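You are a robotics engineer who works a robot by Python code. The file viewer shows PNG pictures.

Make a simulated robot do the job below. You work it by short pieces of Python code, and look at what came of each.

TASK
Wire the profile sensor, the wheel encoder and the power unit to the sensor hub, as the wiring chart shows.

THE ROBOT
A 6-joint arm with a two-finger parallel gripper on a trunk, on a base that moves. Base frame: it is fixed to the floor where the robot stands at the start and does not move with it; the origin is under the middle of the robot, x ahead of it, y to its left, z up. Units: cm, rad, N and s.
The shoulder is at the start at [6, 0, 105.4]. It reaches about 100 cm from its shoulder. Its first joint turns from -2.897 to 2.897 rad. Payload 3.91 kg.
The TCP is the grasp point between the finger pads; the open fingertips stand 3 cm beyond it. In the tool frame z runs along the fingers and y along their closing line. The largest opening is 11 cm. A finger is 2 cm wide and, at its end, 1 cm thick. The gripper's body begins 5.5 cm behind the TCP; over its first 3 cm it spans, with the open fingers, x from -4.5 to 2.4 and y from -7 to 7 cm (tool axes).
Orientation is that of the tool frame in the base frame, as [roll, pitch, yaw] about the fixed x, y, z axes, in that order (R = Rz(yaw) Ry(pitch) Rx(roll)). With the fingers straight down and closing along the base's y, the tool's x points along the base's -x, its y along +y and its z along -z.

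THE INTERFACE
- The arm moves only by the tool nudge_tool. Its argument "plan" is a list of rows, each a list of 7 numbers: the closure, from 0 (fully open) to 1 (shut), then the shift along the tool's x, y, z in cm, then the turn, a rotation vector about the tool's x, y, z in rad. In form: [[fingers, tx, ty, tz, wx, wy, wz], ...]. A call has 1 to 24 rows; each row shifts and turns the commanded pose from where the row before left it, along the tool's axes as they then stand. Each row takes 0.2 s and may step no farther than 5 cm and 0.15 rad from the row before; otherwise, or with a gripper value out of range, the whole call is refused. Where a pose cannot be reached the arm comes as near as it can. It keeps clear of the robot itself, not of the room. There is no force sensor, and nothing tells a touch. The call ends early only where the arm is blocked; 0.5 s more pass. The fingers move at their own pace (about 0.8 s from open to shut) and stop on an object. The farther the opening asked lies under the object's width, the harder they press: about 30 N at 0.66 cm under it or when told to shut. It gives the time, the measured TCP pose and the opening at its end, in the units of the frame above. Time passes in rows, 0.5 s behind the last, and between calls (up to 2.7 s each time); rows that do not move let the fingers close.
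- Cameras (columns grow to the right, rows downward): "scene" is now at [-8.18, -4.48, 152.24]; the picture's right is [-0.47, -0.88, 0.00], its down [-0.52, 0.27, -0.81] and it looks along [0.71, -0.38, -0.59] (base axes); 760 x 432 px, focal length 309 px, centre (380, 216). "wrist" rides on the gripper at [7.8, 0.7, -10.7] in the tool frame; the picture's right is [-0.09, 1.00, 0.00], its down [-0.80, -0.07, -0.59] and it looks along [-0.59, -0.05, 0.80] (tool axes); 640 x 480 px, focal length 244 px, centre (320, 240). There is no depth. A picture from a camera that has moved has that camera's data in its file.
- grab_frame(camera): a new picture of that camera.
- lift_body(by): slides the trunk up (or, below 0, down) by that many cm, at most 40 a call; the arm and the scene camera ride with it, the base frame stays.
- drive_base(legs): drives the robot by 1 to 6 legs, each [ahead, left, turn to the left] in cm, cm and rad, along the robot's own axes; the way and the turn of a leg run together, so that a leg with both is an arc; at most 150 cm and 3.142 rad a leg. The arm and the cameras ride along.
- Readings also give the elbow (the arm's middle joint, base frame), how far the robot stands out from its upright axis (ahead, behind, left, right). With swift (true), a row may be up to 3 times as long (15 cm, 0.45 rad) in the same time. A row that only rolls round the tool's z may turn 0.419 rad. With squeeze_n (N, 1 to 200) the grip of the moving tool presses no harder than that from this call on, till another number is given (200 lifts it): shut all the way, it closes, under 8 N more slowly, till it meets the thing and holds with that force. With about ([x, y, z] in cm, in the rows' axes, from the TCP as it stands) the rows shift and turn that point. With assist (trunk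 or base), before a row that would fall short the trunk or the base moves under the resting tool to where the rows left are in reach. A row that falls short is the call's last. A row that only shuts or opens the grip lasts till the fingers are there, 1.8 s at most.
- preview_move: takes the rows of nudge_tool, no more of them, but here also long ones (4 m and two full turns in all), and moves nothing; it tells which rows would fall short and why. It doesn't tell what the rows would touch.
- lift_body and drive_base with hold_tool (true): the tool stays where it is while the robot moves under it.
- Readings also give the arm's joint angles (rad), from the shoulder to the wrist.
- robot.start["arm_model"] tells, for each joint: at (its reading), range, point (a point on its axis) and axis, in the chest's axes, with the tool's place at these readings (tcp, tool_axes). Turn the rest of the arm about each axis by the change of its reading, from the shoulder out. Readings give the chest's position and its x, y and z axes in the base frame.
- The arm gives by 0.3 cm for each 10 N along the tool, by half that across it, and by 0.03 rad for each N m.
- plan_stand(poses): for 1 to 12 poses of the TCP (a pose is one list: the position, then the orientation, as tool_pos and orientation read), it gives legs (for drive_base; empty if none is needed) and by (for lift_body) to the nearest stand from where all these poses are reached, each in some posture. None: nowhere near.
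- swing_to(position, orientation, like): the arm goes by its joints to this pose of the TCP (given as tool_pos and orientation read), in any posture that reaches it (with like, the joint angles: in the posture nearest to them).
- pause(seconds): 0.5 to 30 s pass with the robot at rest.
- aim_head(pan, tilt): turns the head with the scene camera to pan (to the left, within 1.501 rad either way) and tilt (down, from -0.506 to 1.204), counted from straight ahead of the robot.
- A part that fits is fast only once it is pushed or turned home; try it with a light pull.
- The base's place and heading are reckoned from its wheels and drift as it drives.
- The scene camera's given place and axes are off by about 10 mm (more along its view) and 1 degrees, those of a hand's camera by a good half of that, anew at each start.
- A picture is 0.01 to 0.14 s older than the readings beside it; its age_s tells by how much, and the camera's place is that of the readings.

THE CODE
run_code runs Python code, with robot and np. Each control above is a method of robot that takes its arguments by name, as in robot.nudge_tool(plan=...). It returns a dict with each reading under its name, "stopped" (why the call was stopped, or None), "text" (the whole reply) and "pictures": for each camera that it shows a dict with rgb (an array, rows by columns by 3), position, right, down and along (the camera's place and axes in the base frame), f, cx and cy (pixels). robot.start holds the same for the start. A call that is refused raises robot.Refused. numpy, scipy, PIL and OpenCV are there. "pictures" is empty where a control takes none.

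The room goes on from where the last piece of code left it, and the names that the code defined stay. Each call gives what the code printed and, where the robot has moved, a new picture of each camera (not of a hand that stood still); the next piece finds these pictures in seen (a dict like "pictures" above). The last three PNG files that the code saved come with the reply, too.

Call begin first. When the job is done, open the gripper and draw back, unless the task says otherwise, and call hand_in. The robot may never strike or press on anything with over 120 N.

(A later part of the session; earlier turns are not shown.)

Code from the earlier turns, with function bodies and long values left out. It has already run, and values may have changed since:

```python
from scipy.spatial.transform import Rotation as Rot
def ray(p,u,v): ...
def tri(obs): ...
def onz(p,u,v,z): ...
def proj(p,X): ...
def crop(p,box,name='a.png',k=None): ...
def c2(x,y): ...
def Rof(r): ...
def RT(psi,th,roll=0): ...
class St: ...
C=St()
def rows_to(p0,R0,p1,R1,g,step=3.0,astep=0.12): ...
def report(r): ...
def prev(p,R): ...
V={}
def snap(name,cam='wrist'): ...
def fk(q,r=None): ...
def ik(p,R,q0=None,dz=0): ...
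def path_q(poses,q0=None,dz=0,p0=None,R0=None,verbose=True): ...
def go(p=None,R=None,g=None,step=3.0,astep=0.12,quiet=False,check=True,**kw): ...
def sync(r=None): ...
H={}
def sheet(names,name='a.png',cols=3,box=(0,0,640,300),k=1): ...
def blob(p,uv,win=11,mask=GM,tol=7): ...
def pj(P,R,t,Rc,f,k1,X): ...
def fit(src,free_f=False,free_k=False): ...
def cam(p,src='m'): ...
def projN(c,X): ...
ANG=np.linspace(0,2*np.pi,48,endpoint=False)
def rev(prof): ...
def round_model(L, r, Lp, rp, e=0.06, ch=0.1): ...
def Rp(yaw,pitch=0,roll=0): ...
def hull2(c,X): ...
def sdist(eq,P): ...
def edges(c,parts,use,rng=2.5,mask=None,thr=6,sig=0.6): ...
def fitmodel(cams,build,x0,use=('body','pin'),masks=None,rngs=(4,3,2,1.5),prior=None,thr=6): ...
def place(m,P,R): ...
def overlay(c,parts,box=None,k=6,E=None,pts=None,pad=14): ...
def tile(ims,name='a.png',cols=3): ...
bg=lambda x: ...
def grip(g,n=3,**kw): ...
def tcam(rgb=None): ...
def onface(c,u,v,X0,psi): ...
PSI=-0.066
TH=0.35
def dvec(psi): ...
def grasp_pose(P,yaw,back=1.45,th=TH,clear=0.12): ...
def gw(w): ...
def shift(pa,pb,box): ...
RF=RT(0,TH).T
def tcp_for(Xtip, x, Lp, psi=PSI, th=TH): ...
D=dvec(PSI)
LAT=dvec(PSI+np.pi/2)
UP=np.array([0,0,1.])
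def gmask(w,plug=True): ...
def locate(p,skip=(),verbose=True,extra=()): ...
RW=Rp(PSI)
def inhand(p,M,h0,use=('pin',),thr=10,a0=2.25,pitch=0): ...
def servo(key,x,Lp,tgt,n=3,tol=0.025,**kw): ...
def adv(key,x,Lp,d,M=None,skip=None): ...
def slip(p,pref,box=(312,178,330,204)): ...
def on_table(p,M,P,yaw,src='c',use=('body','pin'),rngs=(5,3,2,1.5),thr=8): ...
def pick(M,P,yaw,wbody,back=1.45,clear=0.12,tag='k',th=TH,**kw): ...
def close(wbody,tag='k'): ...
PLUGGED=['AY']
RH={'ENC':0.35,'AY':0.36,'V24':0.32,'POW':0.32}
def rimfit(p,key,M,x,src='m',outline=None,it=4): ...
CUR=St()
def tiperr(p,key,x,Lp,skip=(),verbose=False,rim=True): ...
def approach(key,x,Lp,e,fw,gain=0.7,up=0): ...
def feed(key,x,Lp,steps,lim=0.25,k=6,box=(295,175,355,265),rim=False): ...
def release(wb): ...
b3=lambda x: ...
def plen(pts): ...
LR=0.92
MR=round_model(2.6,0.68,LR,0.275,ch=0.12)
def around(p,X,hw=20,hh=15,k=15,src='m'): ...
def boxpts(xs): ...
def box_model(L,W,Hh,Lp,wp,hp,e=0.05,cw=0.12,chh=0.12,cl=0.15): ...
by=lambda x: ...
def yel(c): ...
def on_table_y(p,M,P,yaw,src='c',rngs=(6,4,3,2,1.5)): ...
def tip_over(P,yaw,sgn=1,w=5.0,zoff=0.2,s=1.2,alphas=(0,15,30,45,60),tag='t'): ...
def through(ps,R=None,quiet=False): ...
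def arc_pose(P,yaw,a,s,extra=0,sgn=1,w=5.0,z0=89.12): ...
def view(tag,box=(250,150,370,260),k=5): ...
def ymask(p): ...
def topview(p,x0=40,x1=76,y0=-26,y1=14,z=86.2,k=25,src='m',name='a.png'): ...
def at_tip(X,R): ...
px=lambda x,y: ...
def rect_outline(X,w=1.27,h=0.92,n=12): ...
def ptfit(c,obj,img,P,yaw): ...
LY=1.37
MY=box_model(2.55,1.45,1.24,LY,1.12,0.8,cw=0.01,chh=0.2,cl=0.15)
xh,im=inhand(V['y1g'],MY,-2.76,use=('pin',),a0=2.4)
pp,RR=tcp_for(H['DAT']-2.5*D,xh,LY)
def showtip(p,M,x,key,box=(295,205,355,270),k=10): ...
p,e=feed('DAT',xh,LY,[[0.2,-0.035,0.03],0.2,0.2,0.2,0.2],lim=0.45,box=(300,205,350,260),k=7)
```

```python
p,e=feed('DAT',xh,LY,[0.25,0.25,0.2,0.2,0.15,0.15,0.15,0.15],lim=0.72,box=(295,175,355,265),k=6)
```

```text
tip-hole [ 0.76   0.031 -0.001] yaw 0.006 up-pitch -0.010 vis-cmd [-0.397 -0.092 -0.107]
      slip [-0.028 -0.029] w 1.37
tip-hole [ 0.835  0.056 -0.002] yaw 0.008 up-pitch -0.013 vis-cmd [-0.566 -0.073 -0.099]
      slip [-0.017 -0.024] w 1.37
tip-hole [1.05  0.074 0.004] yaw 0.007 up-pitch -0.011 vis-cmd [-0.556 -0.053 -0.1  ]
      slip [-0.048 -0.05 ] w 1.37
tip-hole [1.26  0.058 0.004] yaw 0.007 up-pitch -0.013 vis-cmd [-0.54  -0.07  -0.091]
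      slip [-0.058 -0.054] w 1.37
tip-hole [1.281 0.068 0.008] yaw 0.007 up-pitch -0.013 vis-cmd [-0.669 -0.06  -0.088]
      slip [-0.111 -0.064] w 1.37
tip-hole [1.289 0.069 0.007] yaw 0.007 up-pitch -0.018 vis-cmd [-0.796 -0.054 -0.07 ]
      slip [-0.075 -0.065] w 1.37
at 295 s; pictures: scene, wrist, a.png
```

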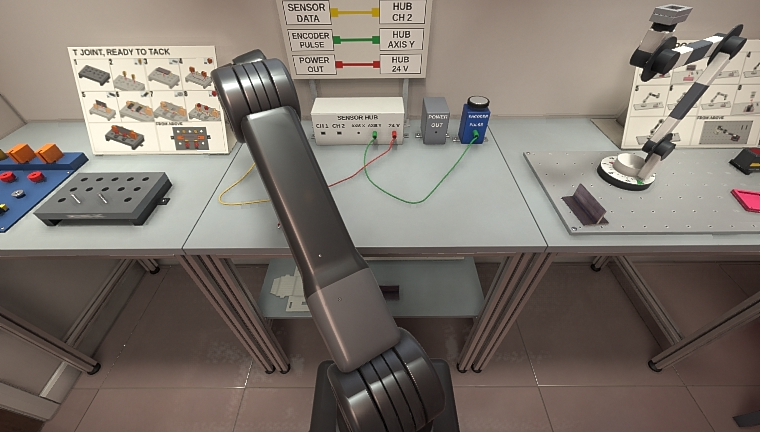

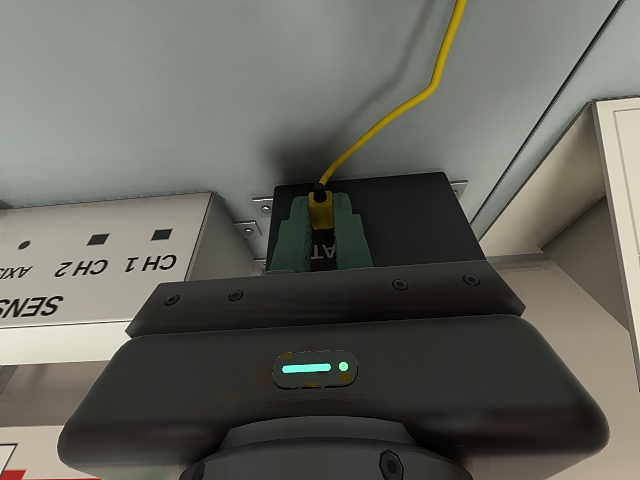

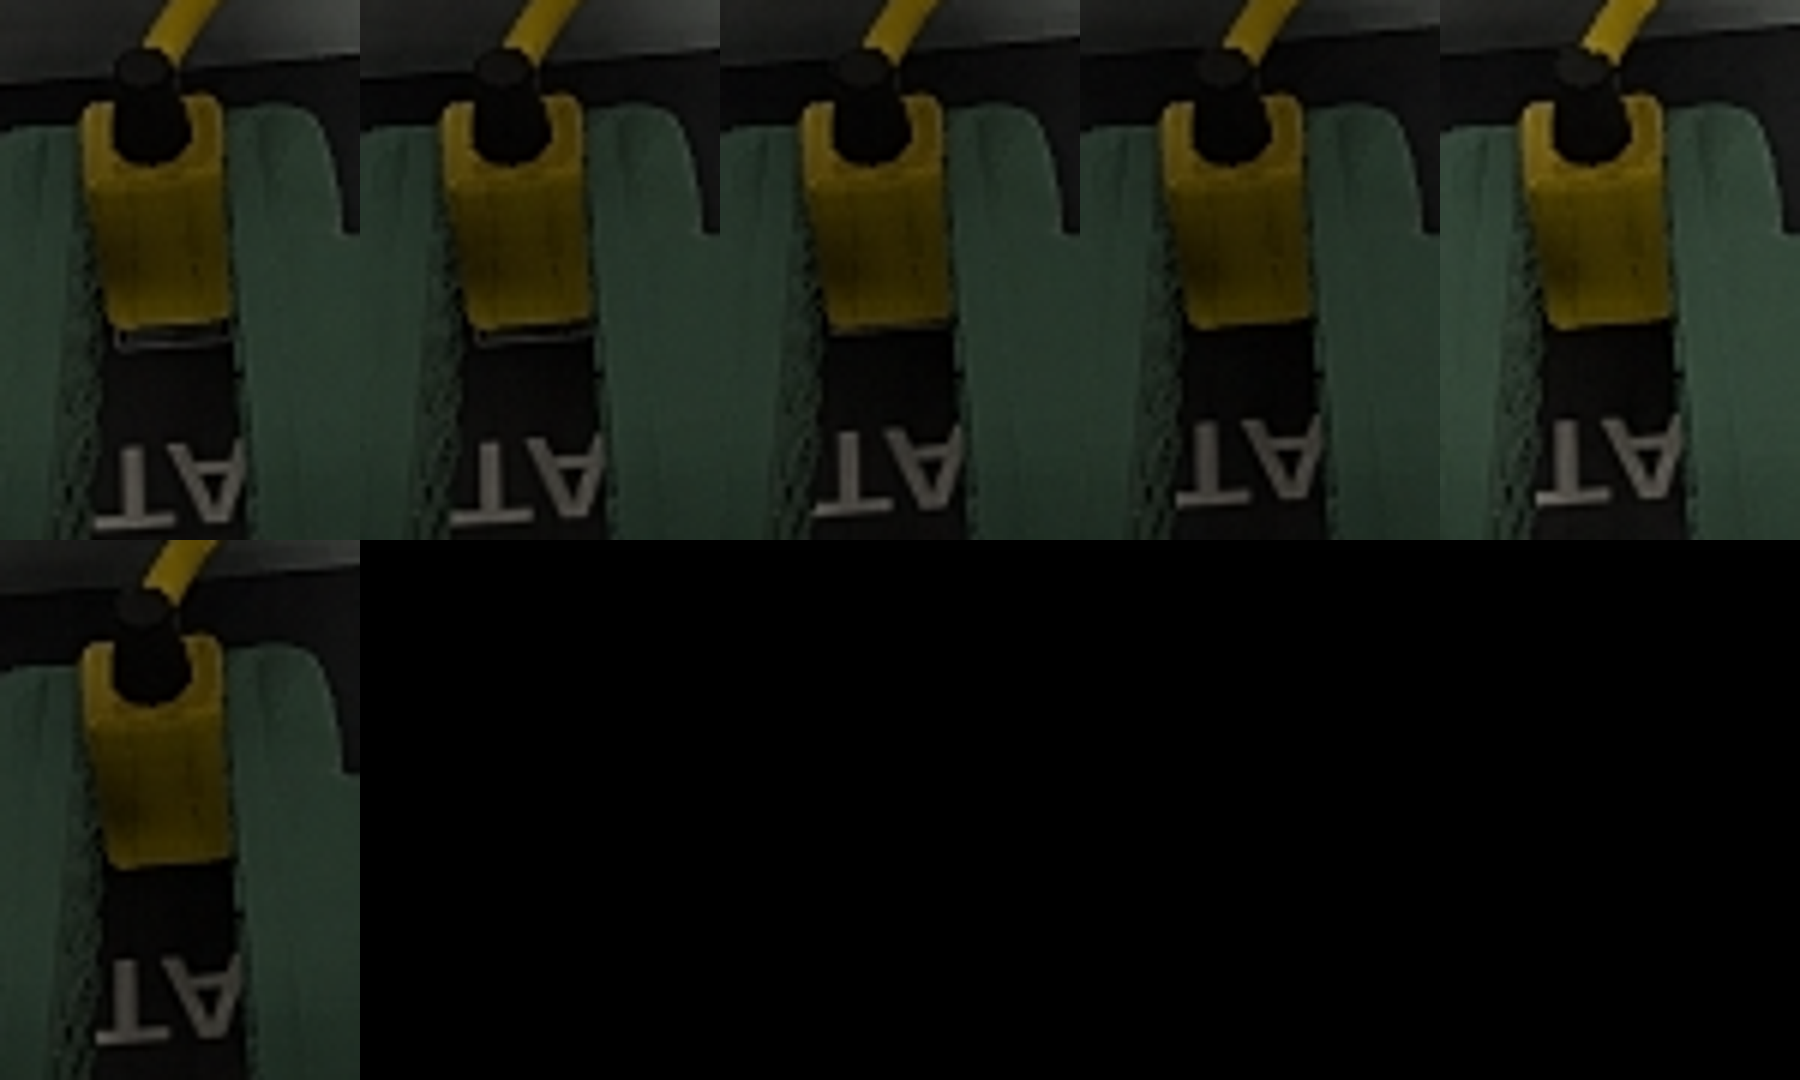

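```python
p,e=feed('DAT',xh,LY,[0.2,-0.78,-0.18,0.6,-0.38],lim=2,box=(295,175,355,265),k=6)
release(1.45)
go([72,-4,100],RT(PSI,TH),g=0.0);go([72,-3,99],RT(0.9,0.45),step=2);p=snap('side2')
tile([around(p,H['DAT']-1.5*D,hw=45,hh=35,k=12)],'b.png')
```

```text
tip-hole [ 1.345  0.02  -0.061] yaw 0.006 up-pitch -0.022 vis-cmd [-0.928 -0.093 -0.122]
      slip [-0.031 -0.025] w 1.37
tip-hole [ 1.351  0.015 -0.064] yaw 0.006 up-pitch -0.007 vis-cmd [-0.188 -0.106 -0.184]
      slip [-0.003 -0.006] w 1.37
tip-hole [ 1.334  0.022 -0.03 ] yaw 0.007 up-pitch -0.002 vis-cmd [-0.037 -0.109 -0.167]
      slip [0.047 0.029] w 1.37
tip-hole [ 1.345  0.018 -0.053] yaw 0.007 up-pitch -0.014 vis-cmd [-0.593 -0.102 -0.146]
      slip [-0.013 -0.008] w 1.37
tip-hole [ 1.336  0.024 -0.033] yaw 0.007 up-pitch -0.009 vis-cmd [-0.237 -0.105 -0.145]
      slip [-0.006 -0.009] w 1.37
t 298.5 pos [77.82 -1.67 93.14] meas-cmd [-0.234 -0.077 -0.136] [-0.003  0.009  0.007] w 1.79 q [-0.522, 1.07, 0.0, 0.616, -0.187, 1.161, 0.572] 
t 299.5 pos [77.81 -1.67 93.12] meas-cmd [-0.244 -0.077 -0.156] [-0.005  0.009  0.007] w 2.8 q [-0.522, 1.07, 0.0, 0.616, -0.187, 1.162, 0.572] 
t 302.2 pos [74.66 -1.38 98.25] meas-cmd [-0.201  0.002 -0.126] [-0.005  0.009  0.007] w 2.8 q [-0.546, 0.955, 0.0, 0.698, -0.192, 1.201, 0.59] 
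t 303.4 pos [71.75 -4.26 99.89] meas-cmd [-0.25 -0.26 -0.11] [0.002 0.006 0.006] w 11.0 q [-0.529, 0.843, 0.0, 0.855, -0.187, 1.145, 0.581] 
t 305.7 pos [71.75 -3.13 98.98] meas-cmd [-0.25 -0.13 -0.02] [0.005 0.005 0.009] w 11.0 q [-0.424, 0.831, 0.0, 0.85, 0.264, 1.084, -0.621]
at 306 s; pictures: scene, wrist, a.png, b.png
```

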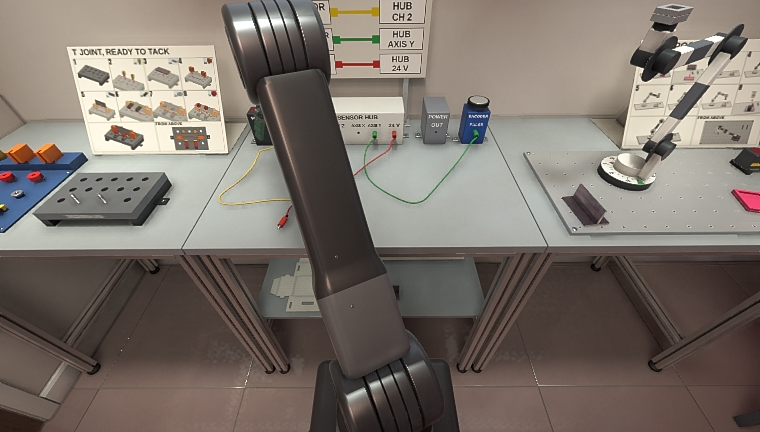

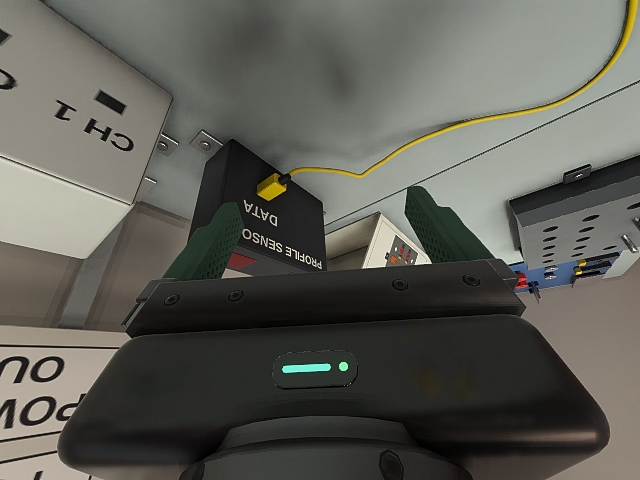

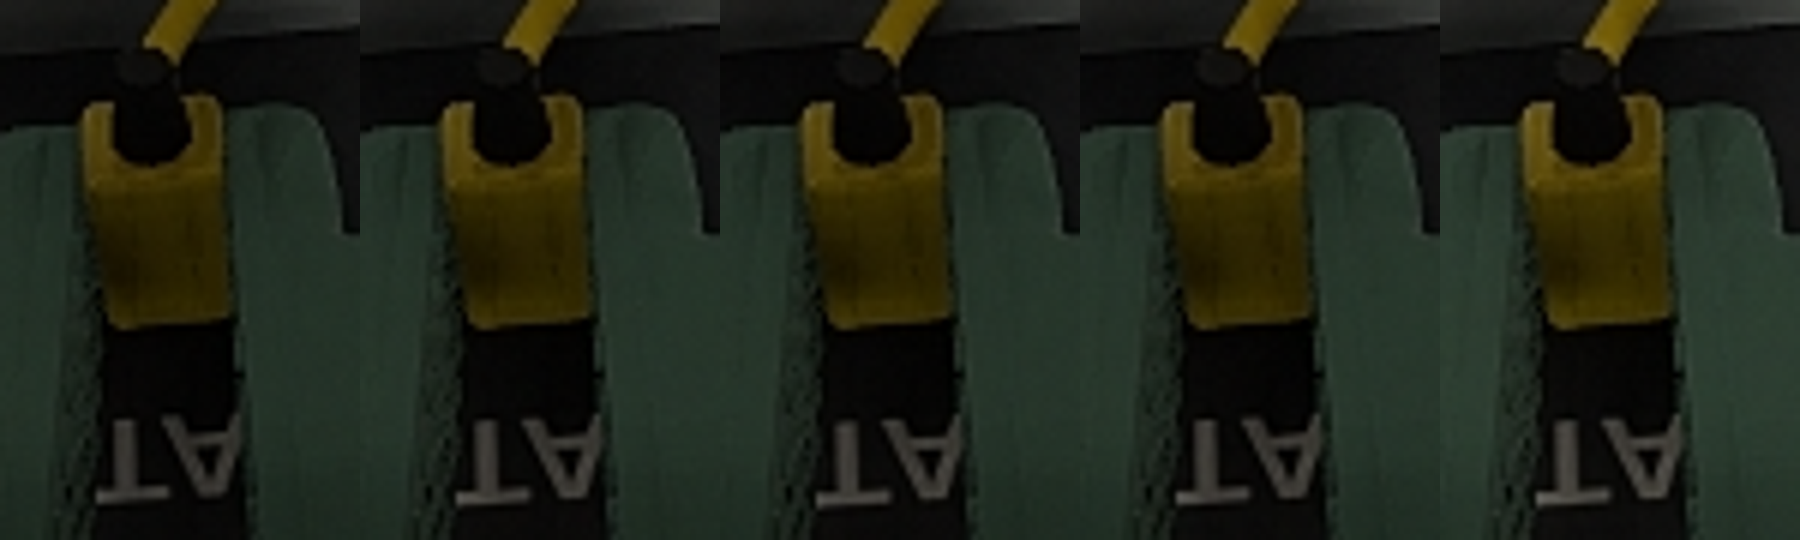

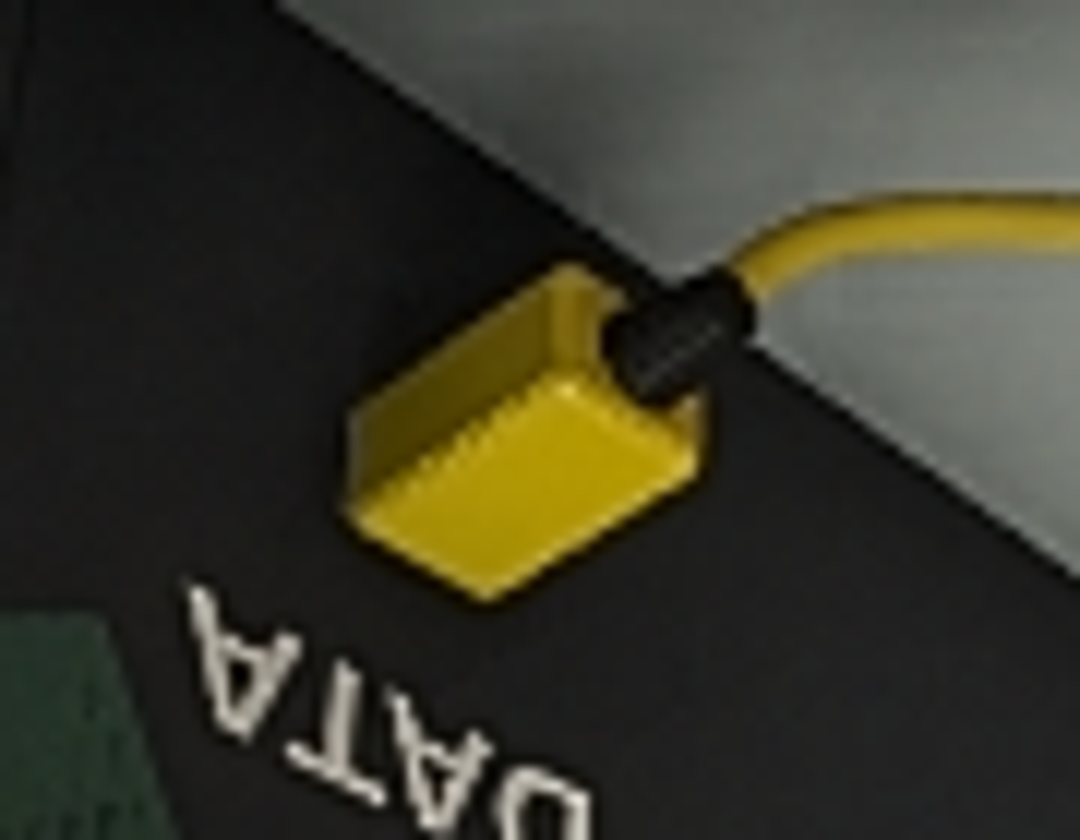

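```python
PLUGGED.append('DAT');CUR.M=MR;CUR.outline=None
go([62,-6,101],RT(0.2,0.2),step=2.5)
go([45,-5.7,95],RT(-0.27,0.0),g=gw(2.8),step=2.5);p=snap('r2a');c=cam(p,'c')
crop(p,(270,100,380,220),'b.png',8)
P0=np.array([44.0,-5.5,86.62]);tile([overlay(c,place(MR,P0,Rp(2.87)),k=8,pad=25)])
```

```text
t 307.6 pos [ 61.88  -6.34 100.99] meas-cmd [-0.12 -0.34 -0.01] [0.004 0.009 0.004] w 11.0 q [-0.532, 0.648, 0.0, 1.121, -0.051, 1.185, 0.288] 
t 310.1 pos [44.74 -5.91 94.96] meas-cmd [-0.26 -0.21 -0.04] [-0.001  0.01   0.008] w 2.82 q [-0.688, 0.469, 0.0, 1.566, 0.003, 1.114, 0.89] 
b.png (270, 100, 380, 220) x 8
at 310 s; pictures: scene, wrist, b.png, a.png
```

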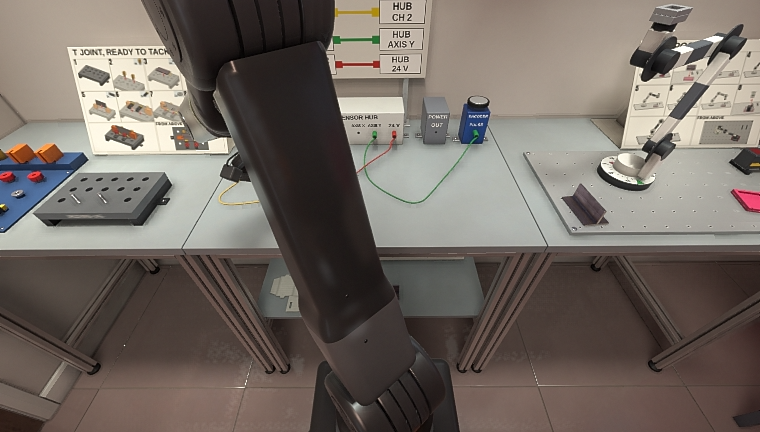

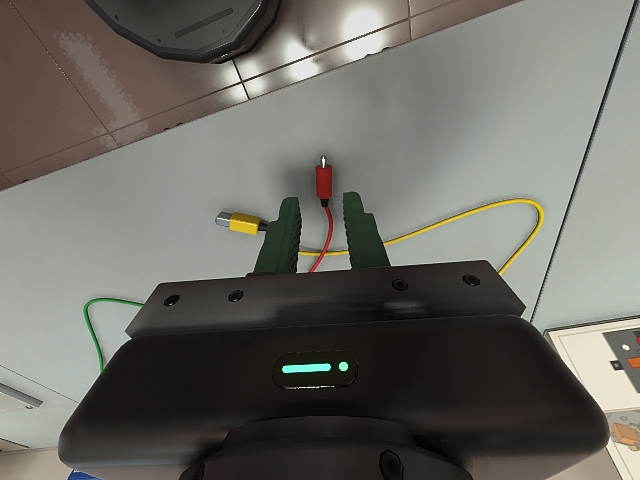

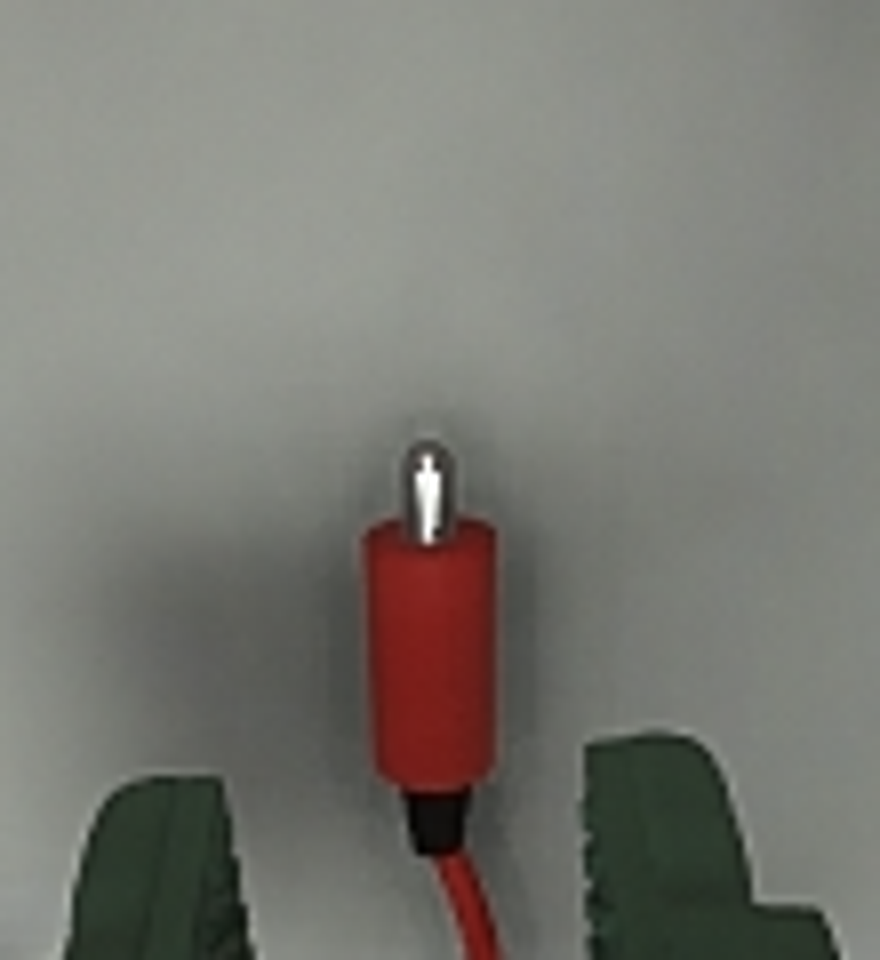

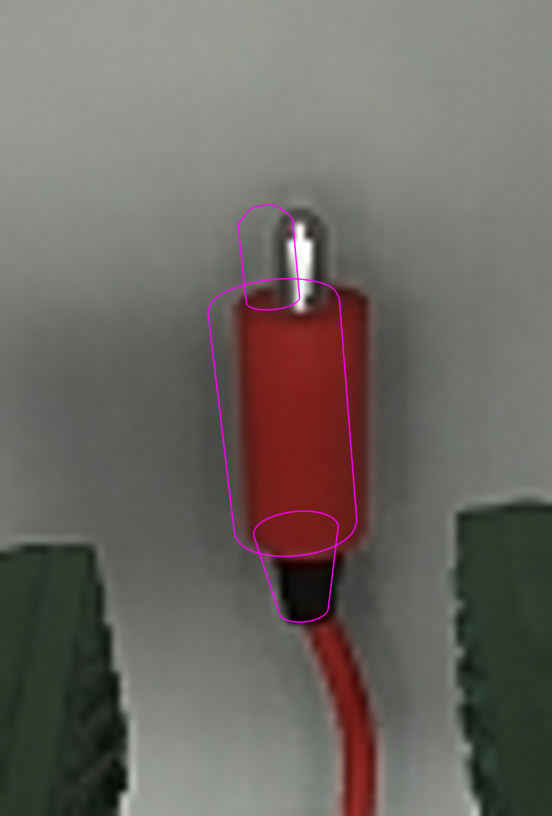

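```python
P,yaw,im=on_table(V['r2a'],MR,np.array([44.15,-5.22,86.62]),2.79,use=('body',))
dlt=np.array([-0.2,-0.15,-0.06]);C.p=C.p+dlt;C.R=Rot.from_rotvec([0,0.007,0.005]).as_matrix()@C.R
P,yaw,im=on_table(snap('r2a'),MR,P+dlt*[1,1,0],yaw,use=('body',))
Rv=RT(yaw-np.pi,0);q=P-1.3*dvec(yaw)+0.08*Rv[:,1];q[2]=89.25
go(q+[0,0,1.5],Rv,step=2,quiet=True);go(q,Rv,step=0.5);ims=[im,view('e',box=(280,160,365,270),k=5)]
grip(gw(1.75),2);grip(1.0,4);ims.append(view('f',box=(280,160,365,270),k=5))
ps=[(q+[0.5,-0.5,3],Rv),([49,-12,97],RT(0.0,0)),([54,-26,98],RT(0.9,0)),([58,-41,96],RT(1.74,0))]
path_q(ps)
for P_,R_ in ps:go(P_,R_,step=1.3,astep=0.09)
ims.append(view('g',box=(280,160,365,270),k=5));tile(ims,cols=4)
```

```text
on table [44.128 -5.223  2.802] 0.12
on table [43.844 -5.371  2.807] 0.14
t 312.1 pos [45.09 -5.9  89.24] meas-cmd [-0.008 -0.178 -0.01 ] [-0.001  0.    -0.   ] w 2.82 q [-0.689, 0.555, 0.0, 1.628, -0.002, 0.956, 0.967] 
t 313.1 pos [45.11 -5.9  89.31] meas-cmd [ 0.012 -0.178  0.06 ] [-0.003 -0.    -0.001] w 1.73 q [-0.688, 0.557, 0.0, 1.625, -0.002, 0.96, 0.965] 
t 314.5 pos [45.08 -5.95 89.2 ] meas-cmd [-0.018 -0.228 -0.05 ] [-0.003 -0.    -0.001] w 1.28 q [-0.688, 0.557, 0.0, 1.627, -0.002, 0.958, 0.965] 
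end q [ 0.076  0.65   1.243 -0.     1.249 -1.874] margin [2.179 1.41  1.051 2.862 0.758 1.128] min|q5| 1.0 res 0.0
t 315.5 pos [45.5  -6.28 92.28] meas-cmd [-0.098 -0.058  0.03 ] [-0.002  0.002 -0.001] w 1.27 q [-0.674, 0.513, 0.0, 1.588, -0.002, 1.042, 0.951] 
t 317.3 pos [ 48.91 -12.14  97.05] meas-cmd [-0.09 -0.14  0.05] [ 0.004  0.002 -0.   ] w 1.27 q [-0.525, 0.464, 0.0, 1.501, 0.003, 1.173, 0.464] 
t 320.2 pos [ 53.95 -26.11  98.01] meas-cmd [-0.05 -0.11  0.01] [ 0.002  0.002 -0.003] w 1.28 q [-0.213, 0.51, 0.0, 1.405, 0.002, 1.227, -0.742] 
t 323.8 pos [ 57.89 -41.01  96.09] meas-cmd [-0.11 -0.01  0.09] [ 0.    -0.     0.003] w 1.28 q [0.079, 0.648, 0.0, 1.243, 0.0, 1.251, -1.878]
at 324 s; pictures: scene, wrist, a.png
```

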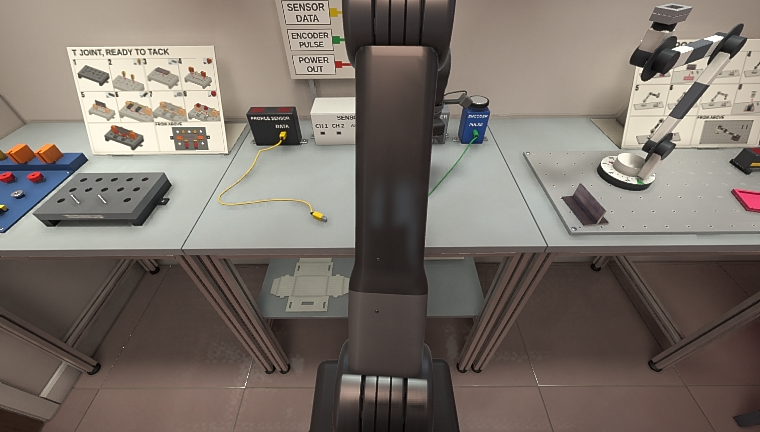

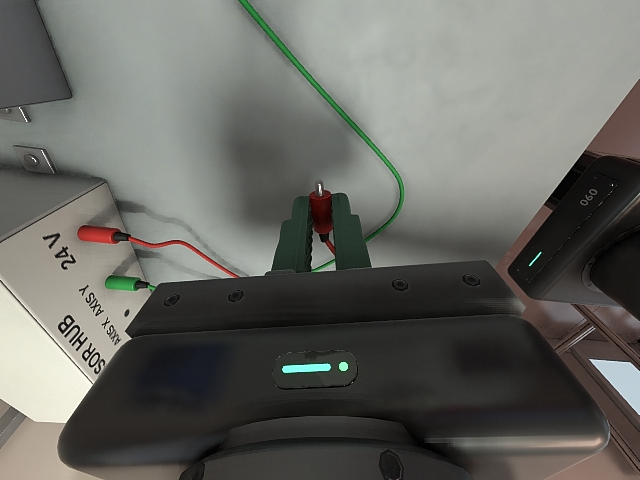

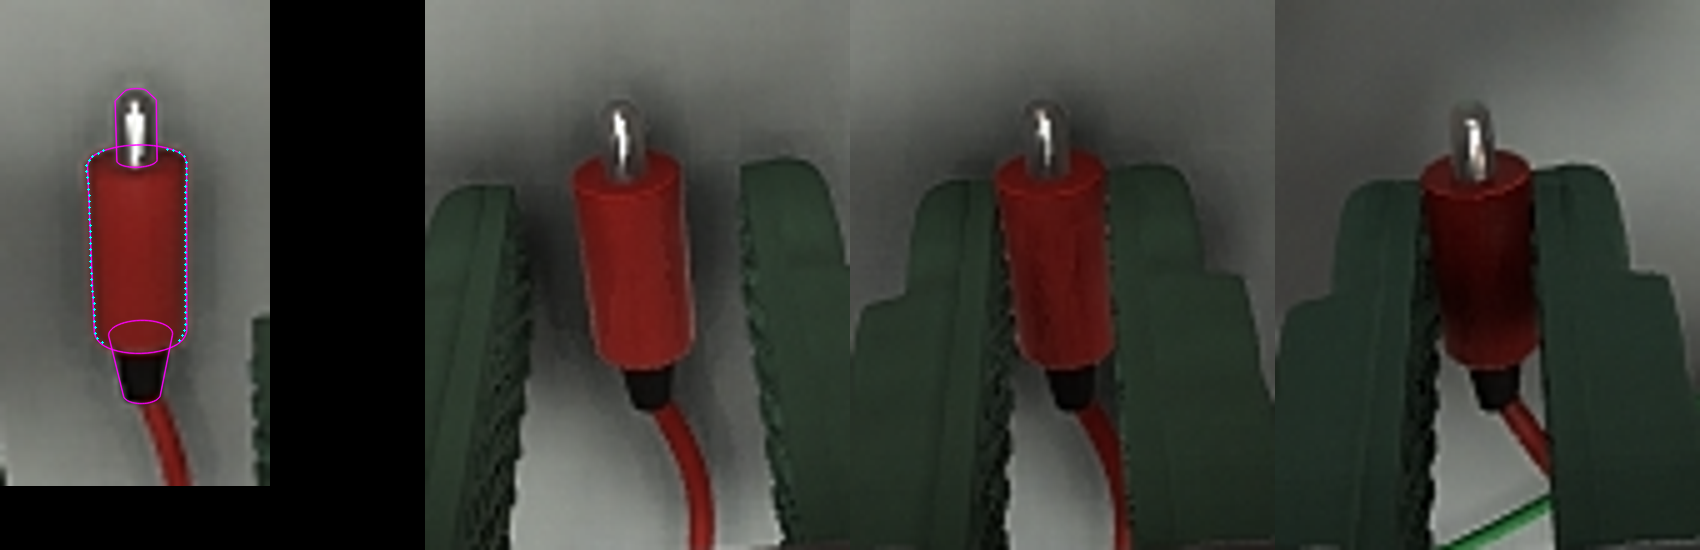

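```python
c=cam('g')
for uv in[(245,3),(330,100),(385,160),(402,195),(370,237)]:print(onz(c,*uv,86.15))
Rv=RT(1.9,0);go([61,-42.5,91],Rv,step=1);go([61,-42.5,89.3],Rv,step=0.4);ims=[view('e',box=(280,160,365,270),k=5)]
grip(gw(1.7),3);grip(gw(2.8),2);ims.append(view('f',box=(280,160,365,270),k=5));go(C.p+[0,0,7],step=1.5);p=snap('r2p');ims.append(overlay(cam(p),{},box=(280,120,365,230),k=5))
P,yaw,im=on_table(p,MR,np.r_[np.array([61,-42.5])+1.3*dvec(1.9-np.pi)[:2],86.6],1.9-np.pi,use=('body',),rngs=(7,5,3,2,1.5));tile(ims+[im],cols=4)
```

```text
[ 63.6   -51.583  86.15 ]
[ 57.718 -46.638  86.15 ]
[ 52.48  -42.428  86.15 ]
[ 50.091 -39.248  86.15 ]
[ 52.184 -34.146  86.15 ]
t 325.7 pos [ 61.14 -42.62  91.35] meas-cmd [ 0.14 -0.12  0.35] [ 0.003 -0.004  0.003] w 1.28 q [0.098, 0.766, 0.0, 1.185, 0.005, 1.185, -2.059] 
t 327.0 pos [ 61.02 -42.55  89.43] meas-cmd [ 0.02 -0.05  0.13] [ 0.004 -0.003  0.003] w 1.28 q [0.096, 0.789, 0.0, 1.203, 0.005, 1.147, -2.059] 
t 328.0 pos [ 61.05 -42.51  89.47] meas-cmd [ 0.05 -0.01  0.17] [ 0.004 -0.001  0.003] w 1.67 q [0.098, 0.789, 0.0, 1.199, 0.005, 1.15, -2.059] 
t 329.0 pos [ 61.05 -42.54  89.49] meas-cmd [ 0.05 -0.04  0.19] [ 0.004 -0.001  0.003] w 2.77 q [0.098, 0.789, 0.0, 1.199, 0.005, 1.152, -2.059] 
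t 330.5 pos [ 61.   -42.52  96.42] meas-cmd [ 0.   -0.02  0.12] [ 0.004 -0.001  0.003] w 2.77 q [0.098, 0.714, 0.0, 1.122, 0.005, 1.304, -2.059] 
on table [ 61.515 -43.674  -0.959] 0.14
at 330 s; pictures: scene, wrist, a.png
```

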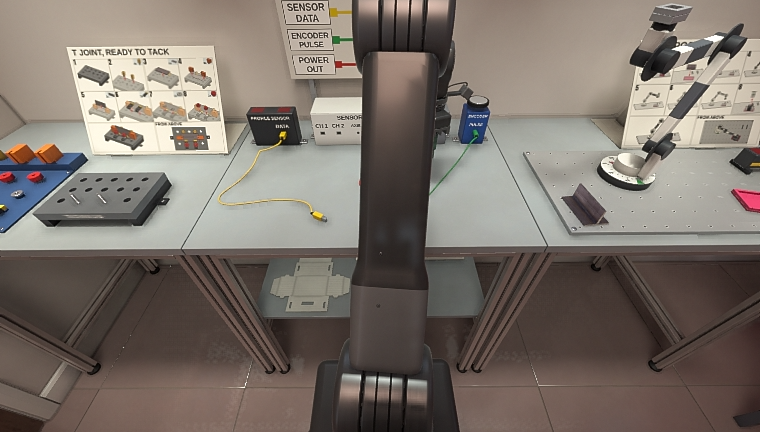

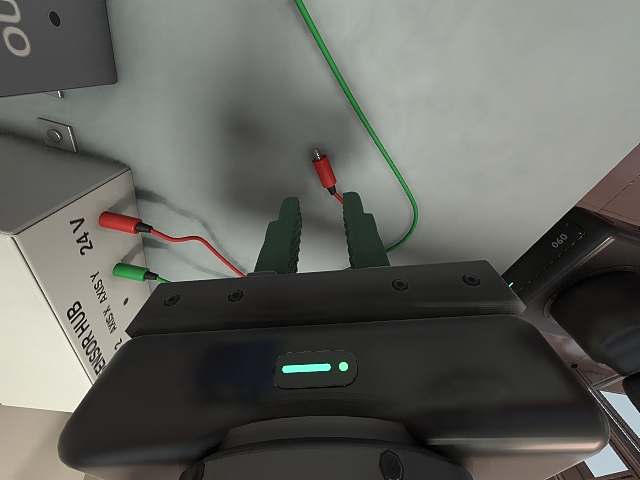

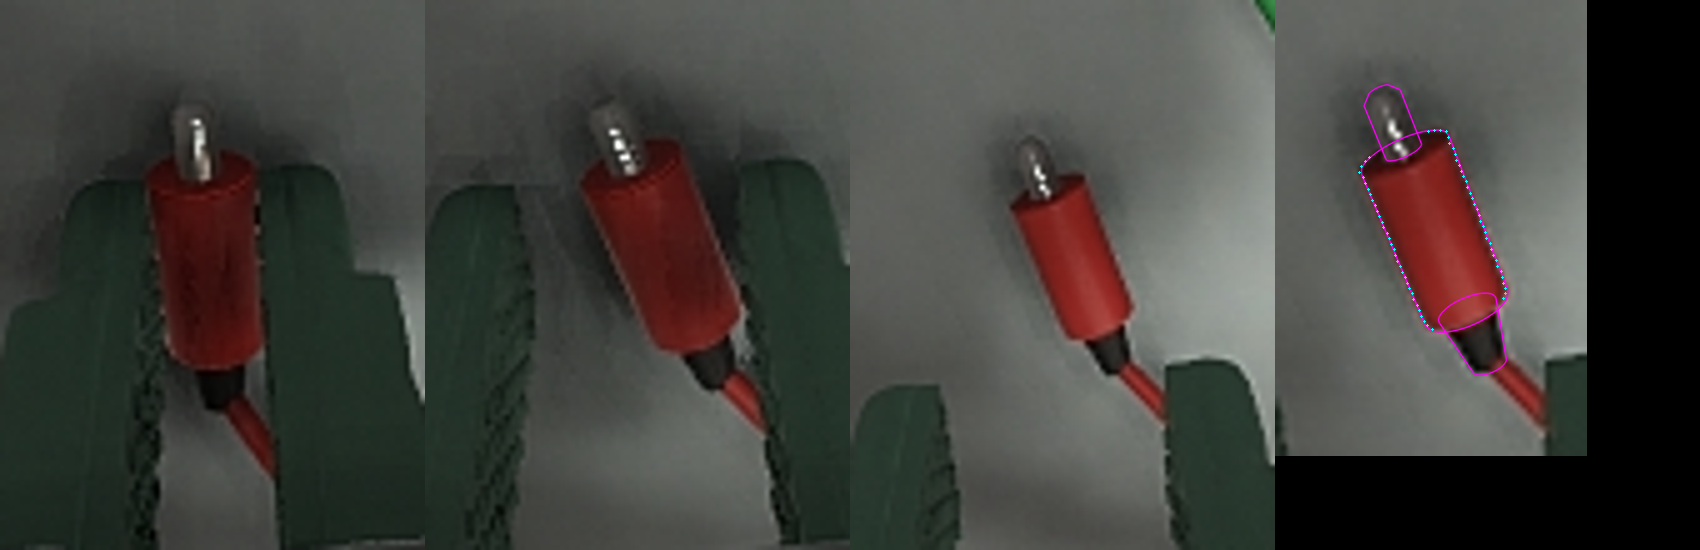

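```python
P0=np.array([61.515,-43.674,86.55]);pg,Rg=grasp_pose(P0,-0.96)
go([60,-42,99],RT(0.5,0.1),step=2,astep=0.13);go(pg+[0,0,7],Rg,g=gw(2.7),step=2)
P,yaw,ims=pick(MR,P0,-0.96,1.36,tag='r2',use=('body',),clear=0.08);tile(ims+[overlay(cam('r2e'),{},box=(280,160,365,270),k=6)])
```

```text
t 333.1 pos [ 60.06 -41.95  99.14] meas-cmd [0.06 0.05 0.14] [ 0.003  0.002 -0.004] w 2.77 q [0.112, 0.637, 0.0, 1.161, 0.066, 1.267, -0.682] 
t 336.2 pos [ 60.21 -41.64  96.44] meas-cmd [0.094 0.036 0.179] [ 0.    -0.004  0.001] w 2.77 q [-0.009, 0.604, 0.0, 1.41, -0.346, 0.932, 1.089] 
on table [ 61.13  -43.568  -0.97 ] 0.37
t 338.7 pos [ 59.83 -41.58  89.43] meas-cmd [ 0.005 -0.058  0.209] [-0.001 -0.     0.003] w 2.77 q [-0.007, 0.691, 0.0, 1.501, -0.401, 0.771, 1.182] 
on table [ 61.156 -43.397  -0.965] 0.42
at 339 s; pictures: scene, wrist, a.png
```

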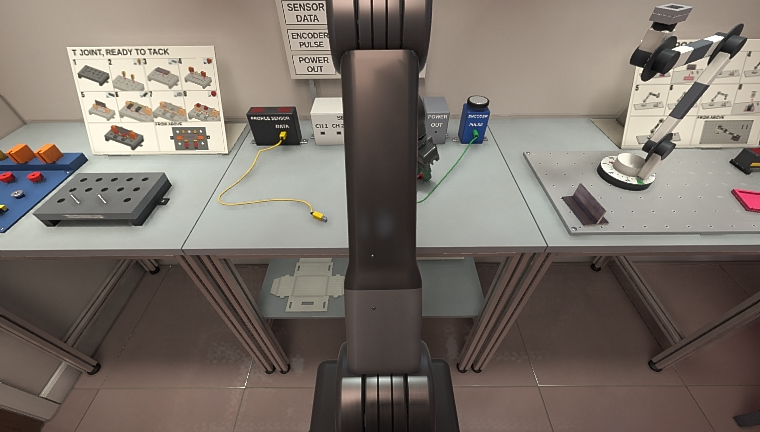

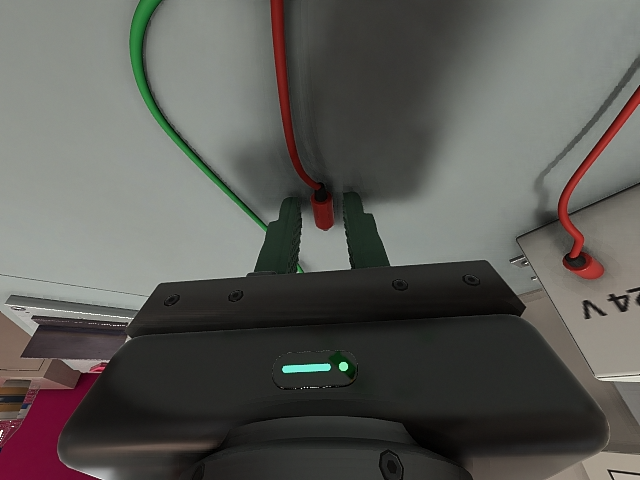

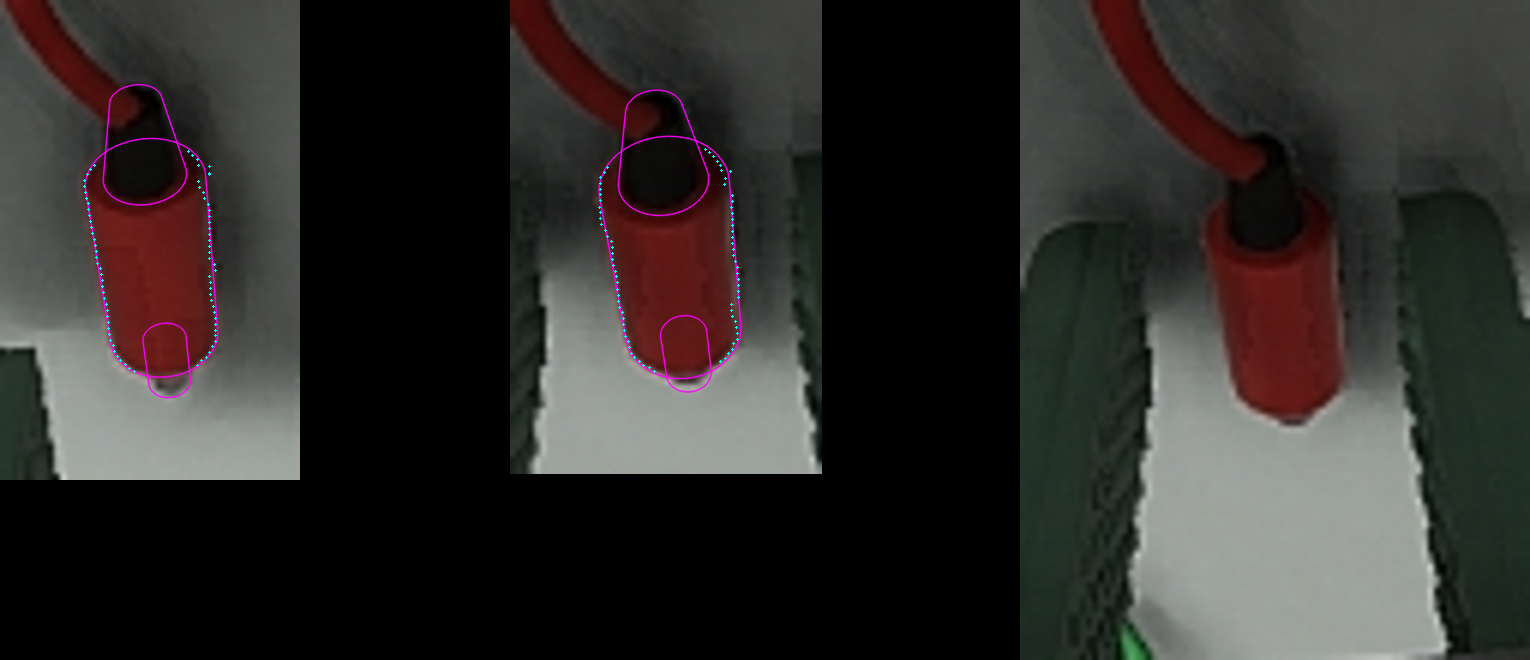

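```python
go(C.p+[0,0,-0.12]);snap('r2e')
p=close(1.36,'r2')
h0=86.56-np.mean([V['r2e']['mp'][2],V['r2f']['mp'][2],V['r2e']['cp'][2]+0.15]);print(h0)
xh,im=inhand(V['r2g'],MR,h0,use=('body',),a0=2.4)
pp,RR=tcp_for(H['POW']-2.5*D,xh,LR);print(pp)
go([65,-46,95],RT(-0.3,TH),step=1,astep=0.08);go(pp,RR,step=0.8);p=snap('i0')
e=tiperr(p,'POW',xh,LR,verbose=True)
tile([im]+showtip(p,MR,xh,'POW'))
```

```text
t 339.2 pos [ 59.82 -41.43  89.29] meas-cmd [-0.005  0.092  0.189] [0.001 0.    0.004] w 2.77 q [-0.009, 0.693, 0.0, 1.503, -0.403, 0.768, 1.187] 
t 340.0 pos [ 59.8  -41.44  89.31] meas-cmd [-0.025  0.082  0.209] [-0.001  0.001  0.002] w 1.67 q [-0.009, 0.693, 0.0, 1.503, -0.403, 0.77, 1.185] 
t 341.4 pos [ 59.79 -41.45  89.33] meas-cmd [-0.035  0.072  0.229] [-0.002  0.003  0.001] w 1.23 q [-0.009, 0.693, 0.0, 1.501, -0.401, 0.771, 1.183] 
t 342.3 pos [ 59.74 -41.6   91.74] meas-cmd [-0.085 -0.078  0.139] [-0.     0.     0.004] w 1.23 q [-0.009, 0.658, 0.0, 1.477, -0.379, 0.826, 1.15] 
-2.730338648665864
inhand [ 2.668 -0.101 -2.73  -0.008  0.   ] 0.5742745088283587
[ 70.974 -48.331  93.088]
t 344.5 pos [ 65.01 -46.1   95.25] meas-cmd [ 0.01 -0.1   0.25] [0.002 0.001 0.003] w 1.23 q [0.131, 0.695, 0.0, 1.236, -0.044, 0.862, 0.131] 
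t 346.8 pos [ 71.18 -48.5   93.22] meas-cmd [ 0.206 -0.169  0.132] [ 0.005 -0.    -0.002] w 1.23 q [0.176, 0.853, 0.0, 0.986, 0.08, 0.956, -0.209] 
    rim [326.482 247.217] 48 -0.32 loc ['POW'] corr [-0.003  0.107 -0.021  0.001  0.     0.001] rms 0.4
tip-hole [-2.294 -0.036  0.11 ] yaw -0.001 up-pitch -0.000 vis-cmd [ 0.207 -0.048  0.111]
at 347 s; pictures: scene, wrist, b.png, a.png
```

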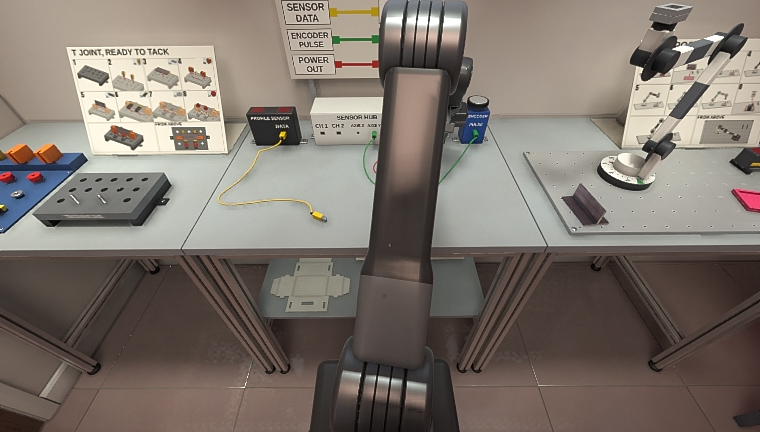

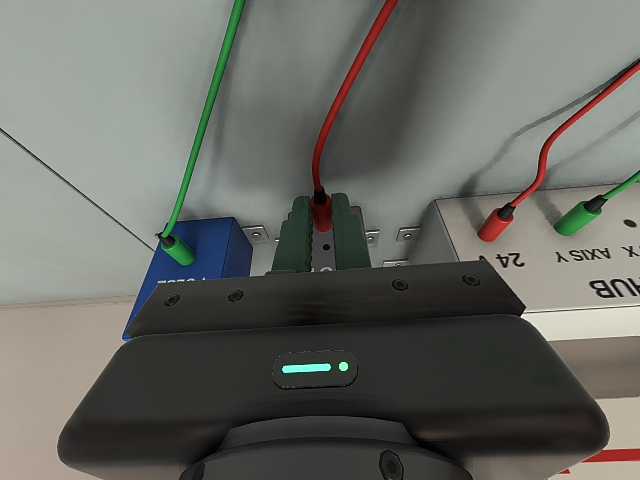

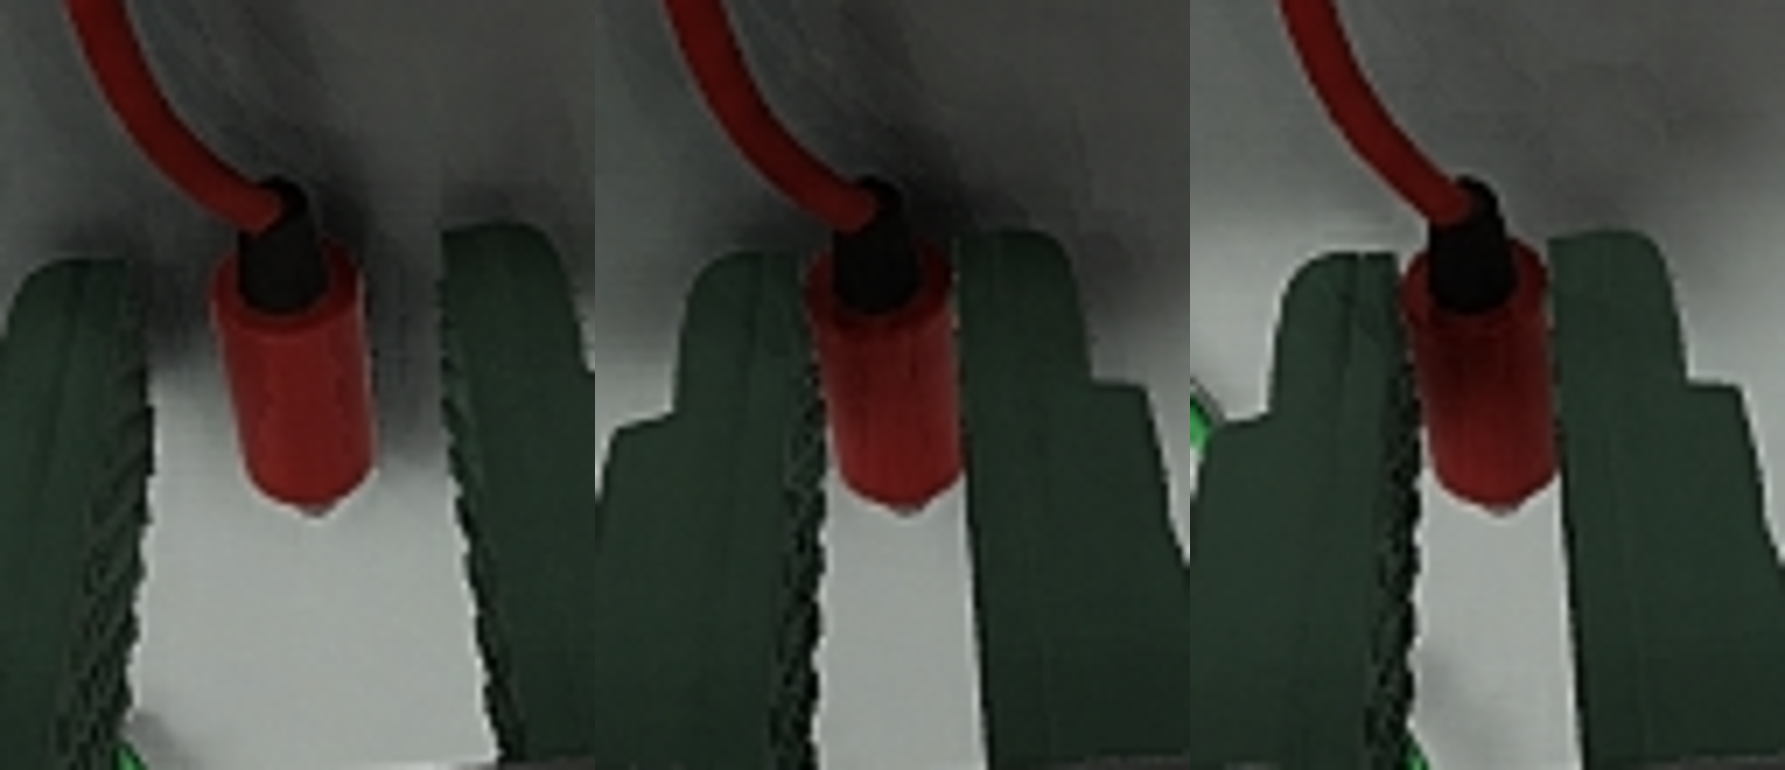

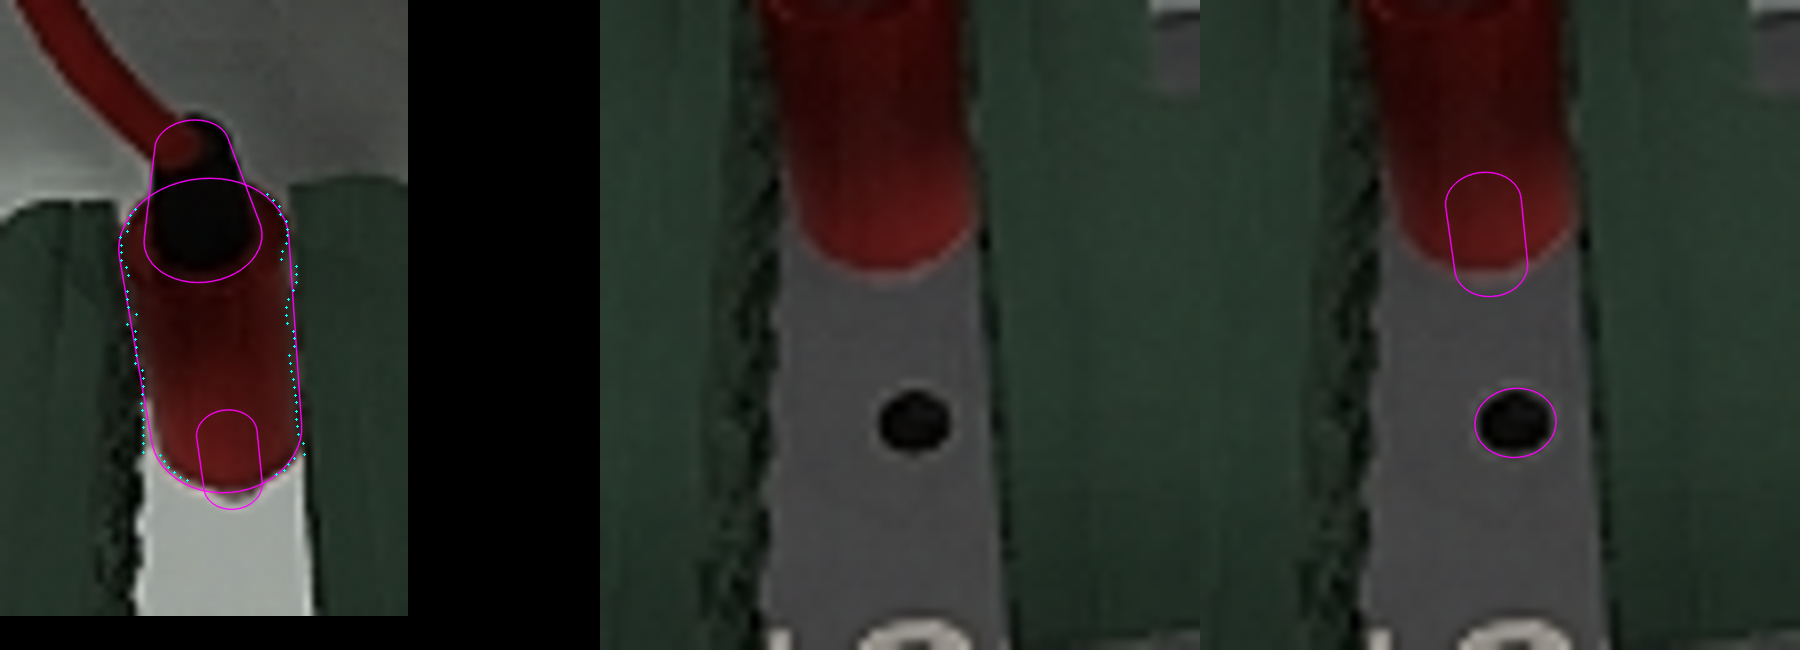

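```python
xh[1]=-0.08;xh[3]=-0.002;RH['POW']=0.305
e=tiperr(V['i0'],'POW',xh,LR)
for fw in(-1.7,-1.2,-0.8,-0.55,-0.3): p,e=approach('POW',xh,LR,e,fw,gain=0.5)
tile(showtip(p,MR,xh,'POW',box=(300,210,350,260),k=14))
```

```text
rim [326.482 247.218] 48 -0.05 tip-hole [-2.294 -0.009  0.11 ] yaw 0.005 up-pitch -0.000 vis-cmd [ 0.207 -0.048  0.111]
    rim [326.824 244.938] 48 -0.01 tip-hole [-1.779 -0.062  0.   ] yaw 0.005 up-pitch 0.002 vis-cmd [ 0.121 -0.103  0.048]
    rim [326.341 241.582] 48 -0.02 tip-hole [-1.226 -0.056 -0.031] yaw 0.004 up-pitch 0.002 vis-cmd [ 0.095 -0.126  0.017]
    rim [324.973 237.787] 37 0.05 tip-hole [-0.753  0.018  0.025] yaw 0.004 up-pitch 0.000 vis-cmd [ 0.148 -0.08   0.064]
    rim [324.069 236.185] 31 0.05 tip-hole [-0.555  0.072  0.045] yaw 0.005 up-pitch 0.003 vis-cmd [ 0.136 -0.018  0.088]
    rim [324.736 234.577] 26 0.02 tip-hole [-0.323  0.006  0.031] yaw 0.004 up-pitch 0.002 vis-cmd [ 0.115 -0.045  0.099]
at 350 s; pictures: scene, wrist, a.png
```

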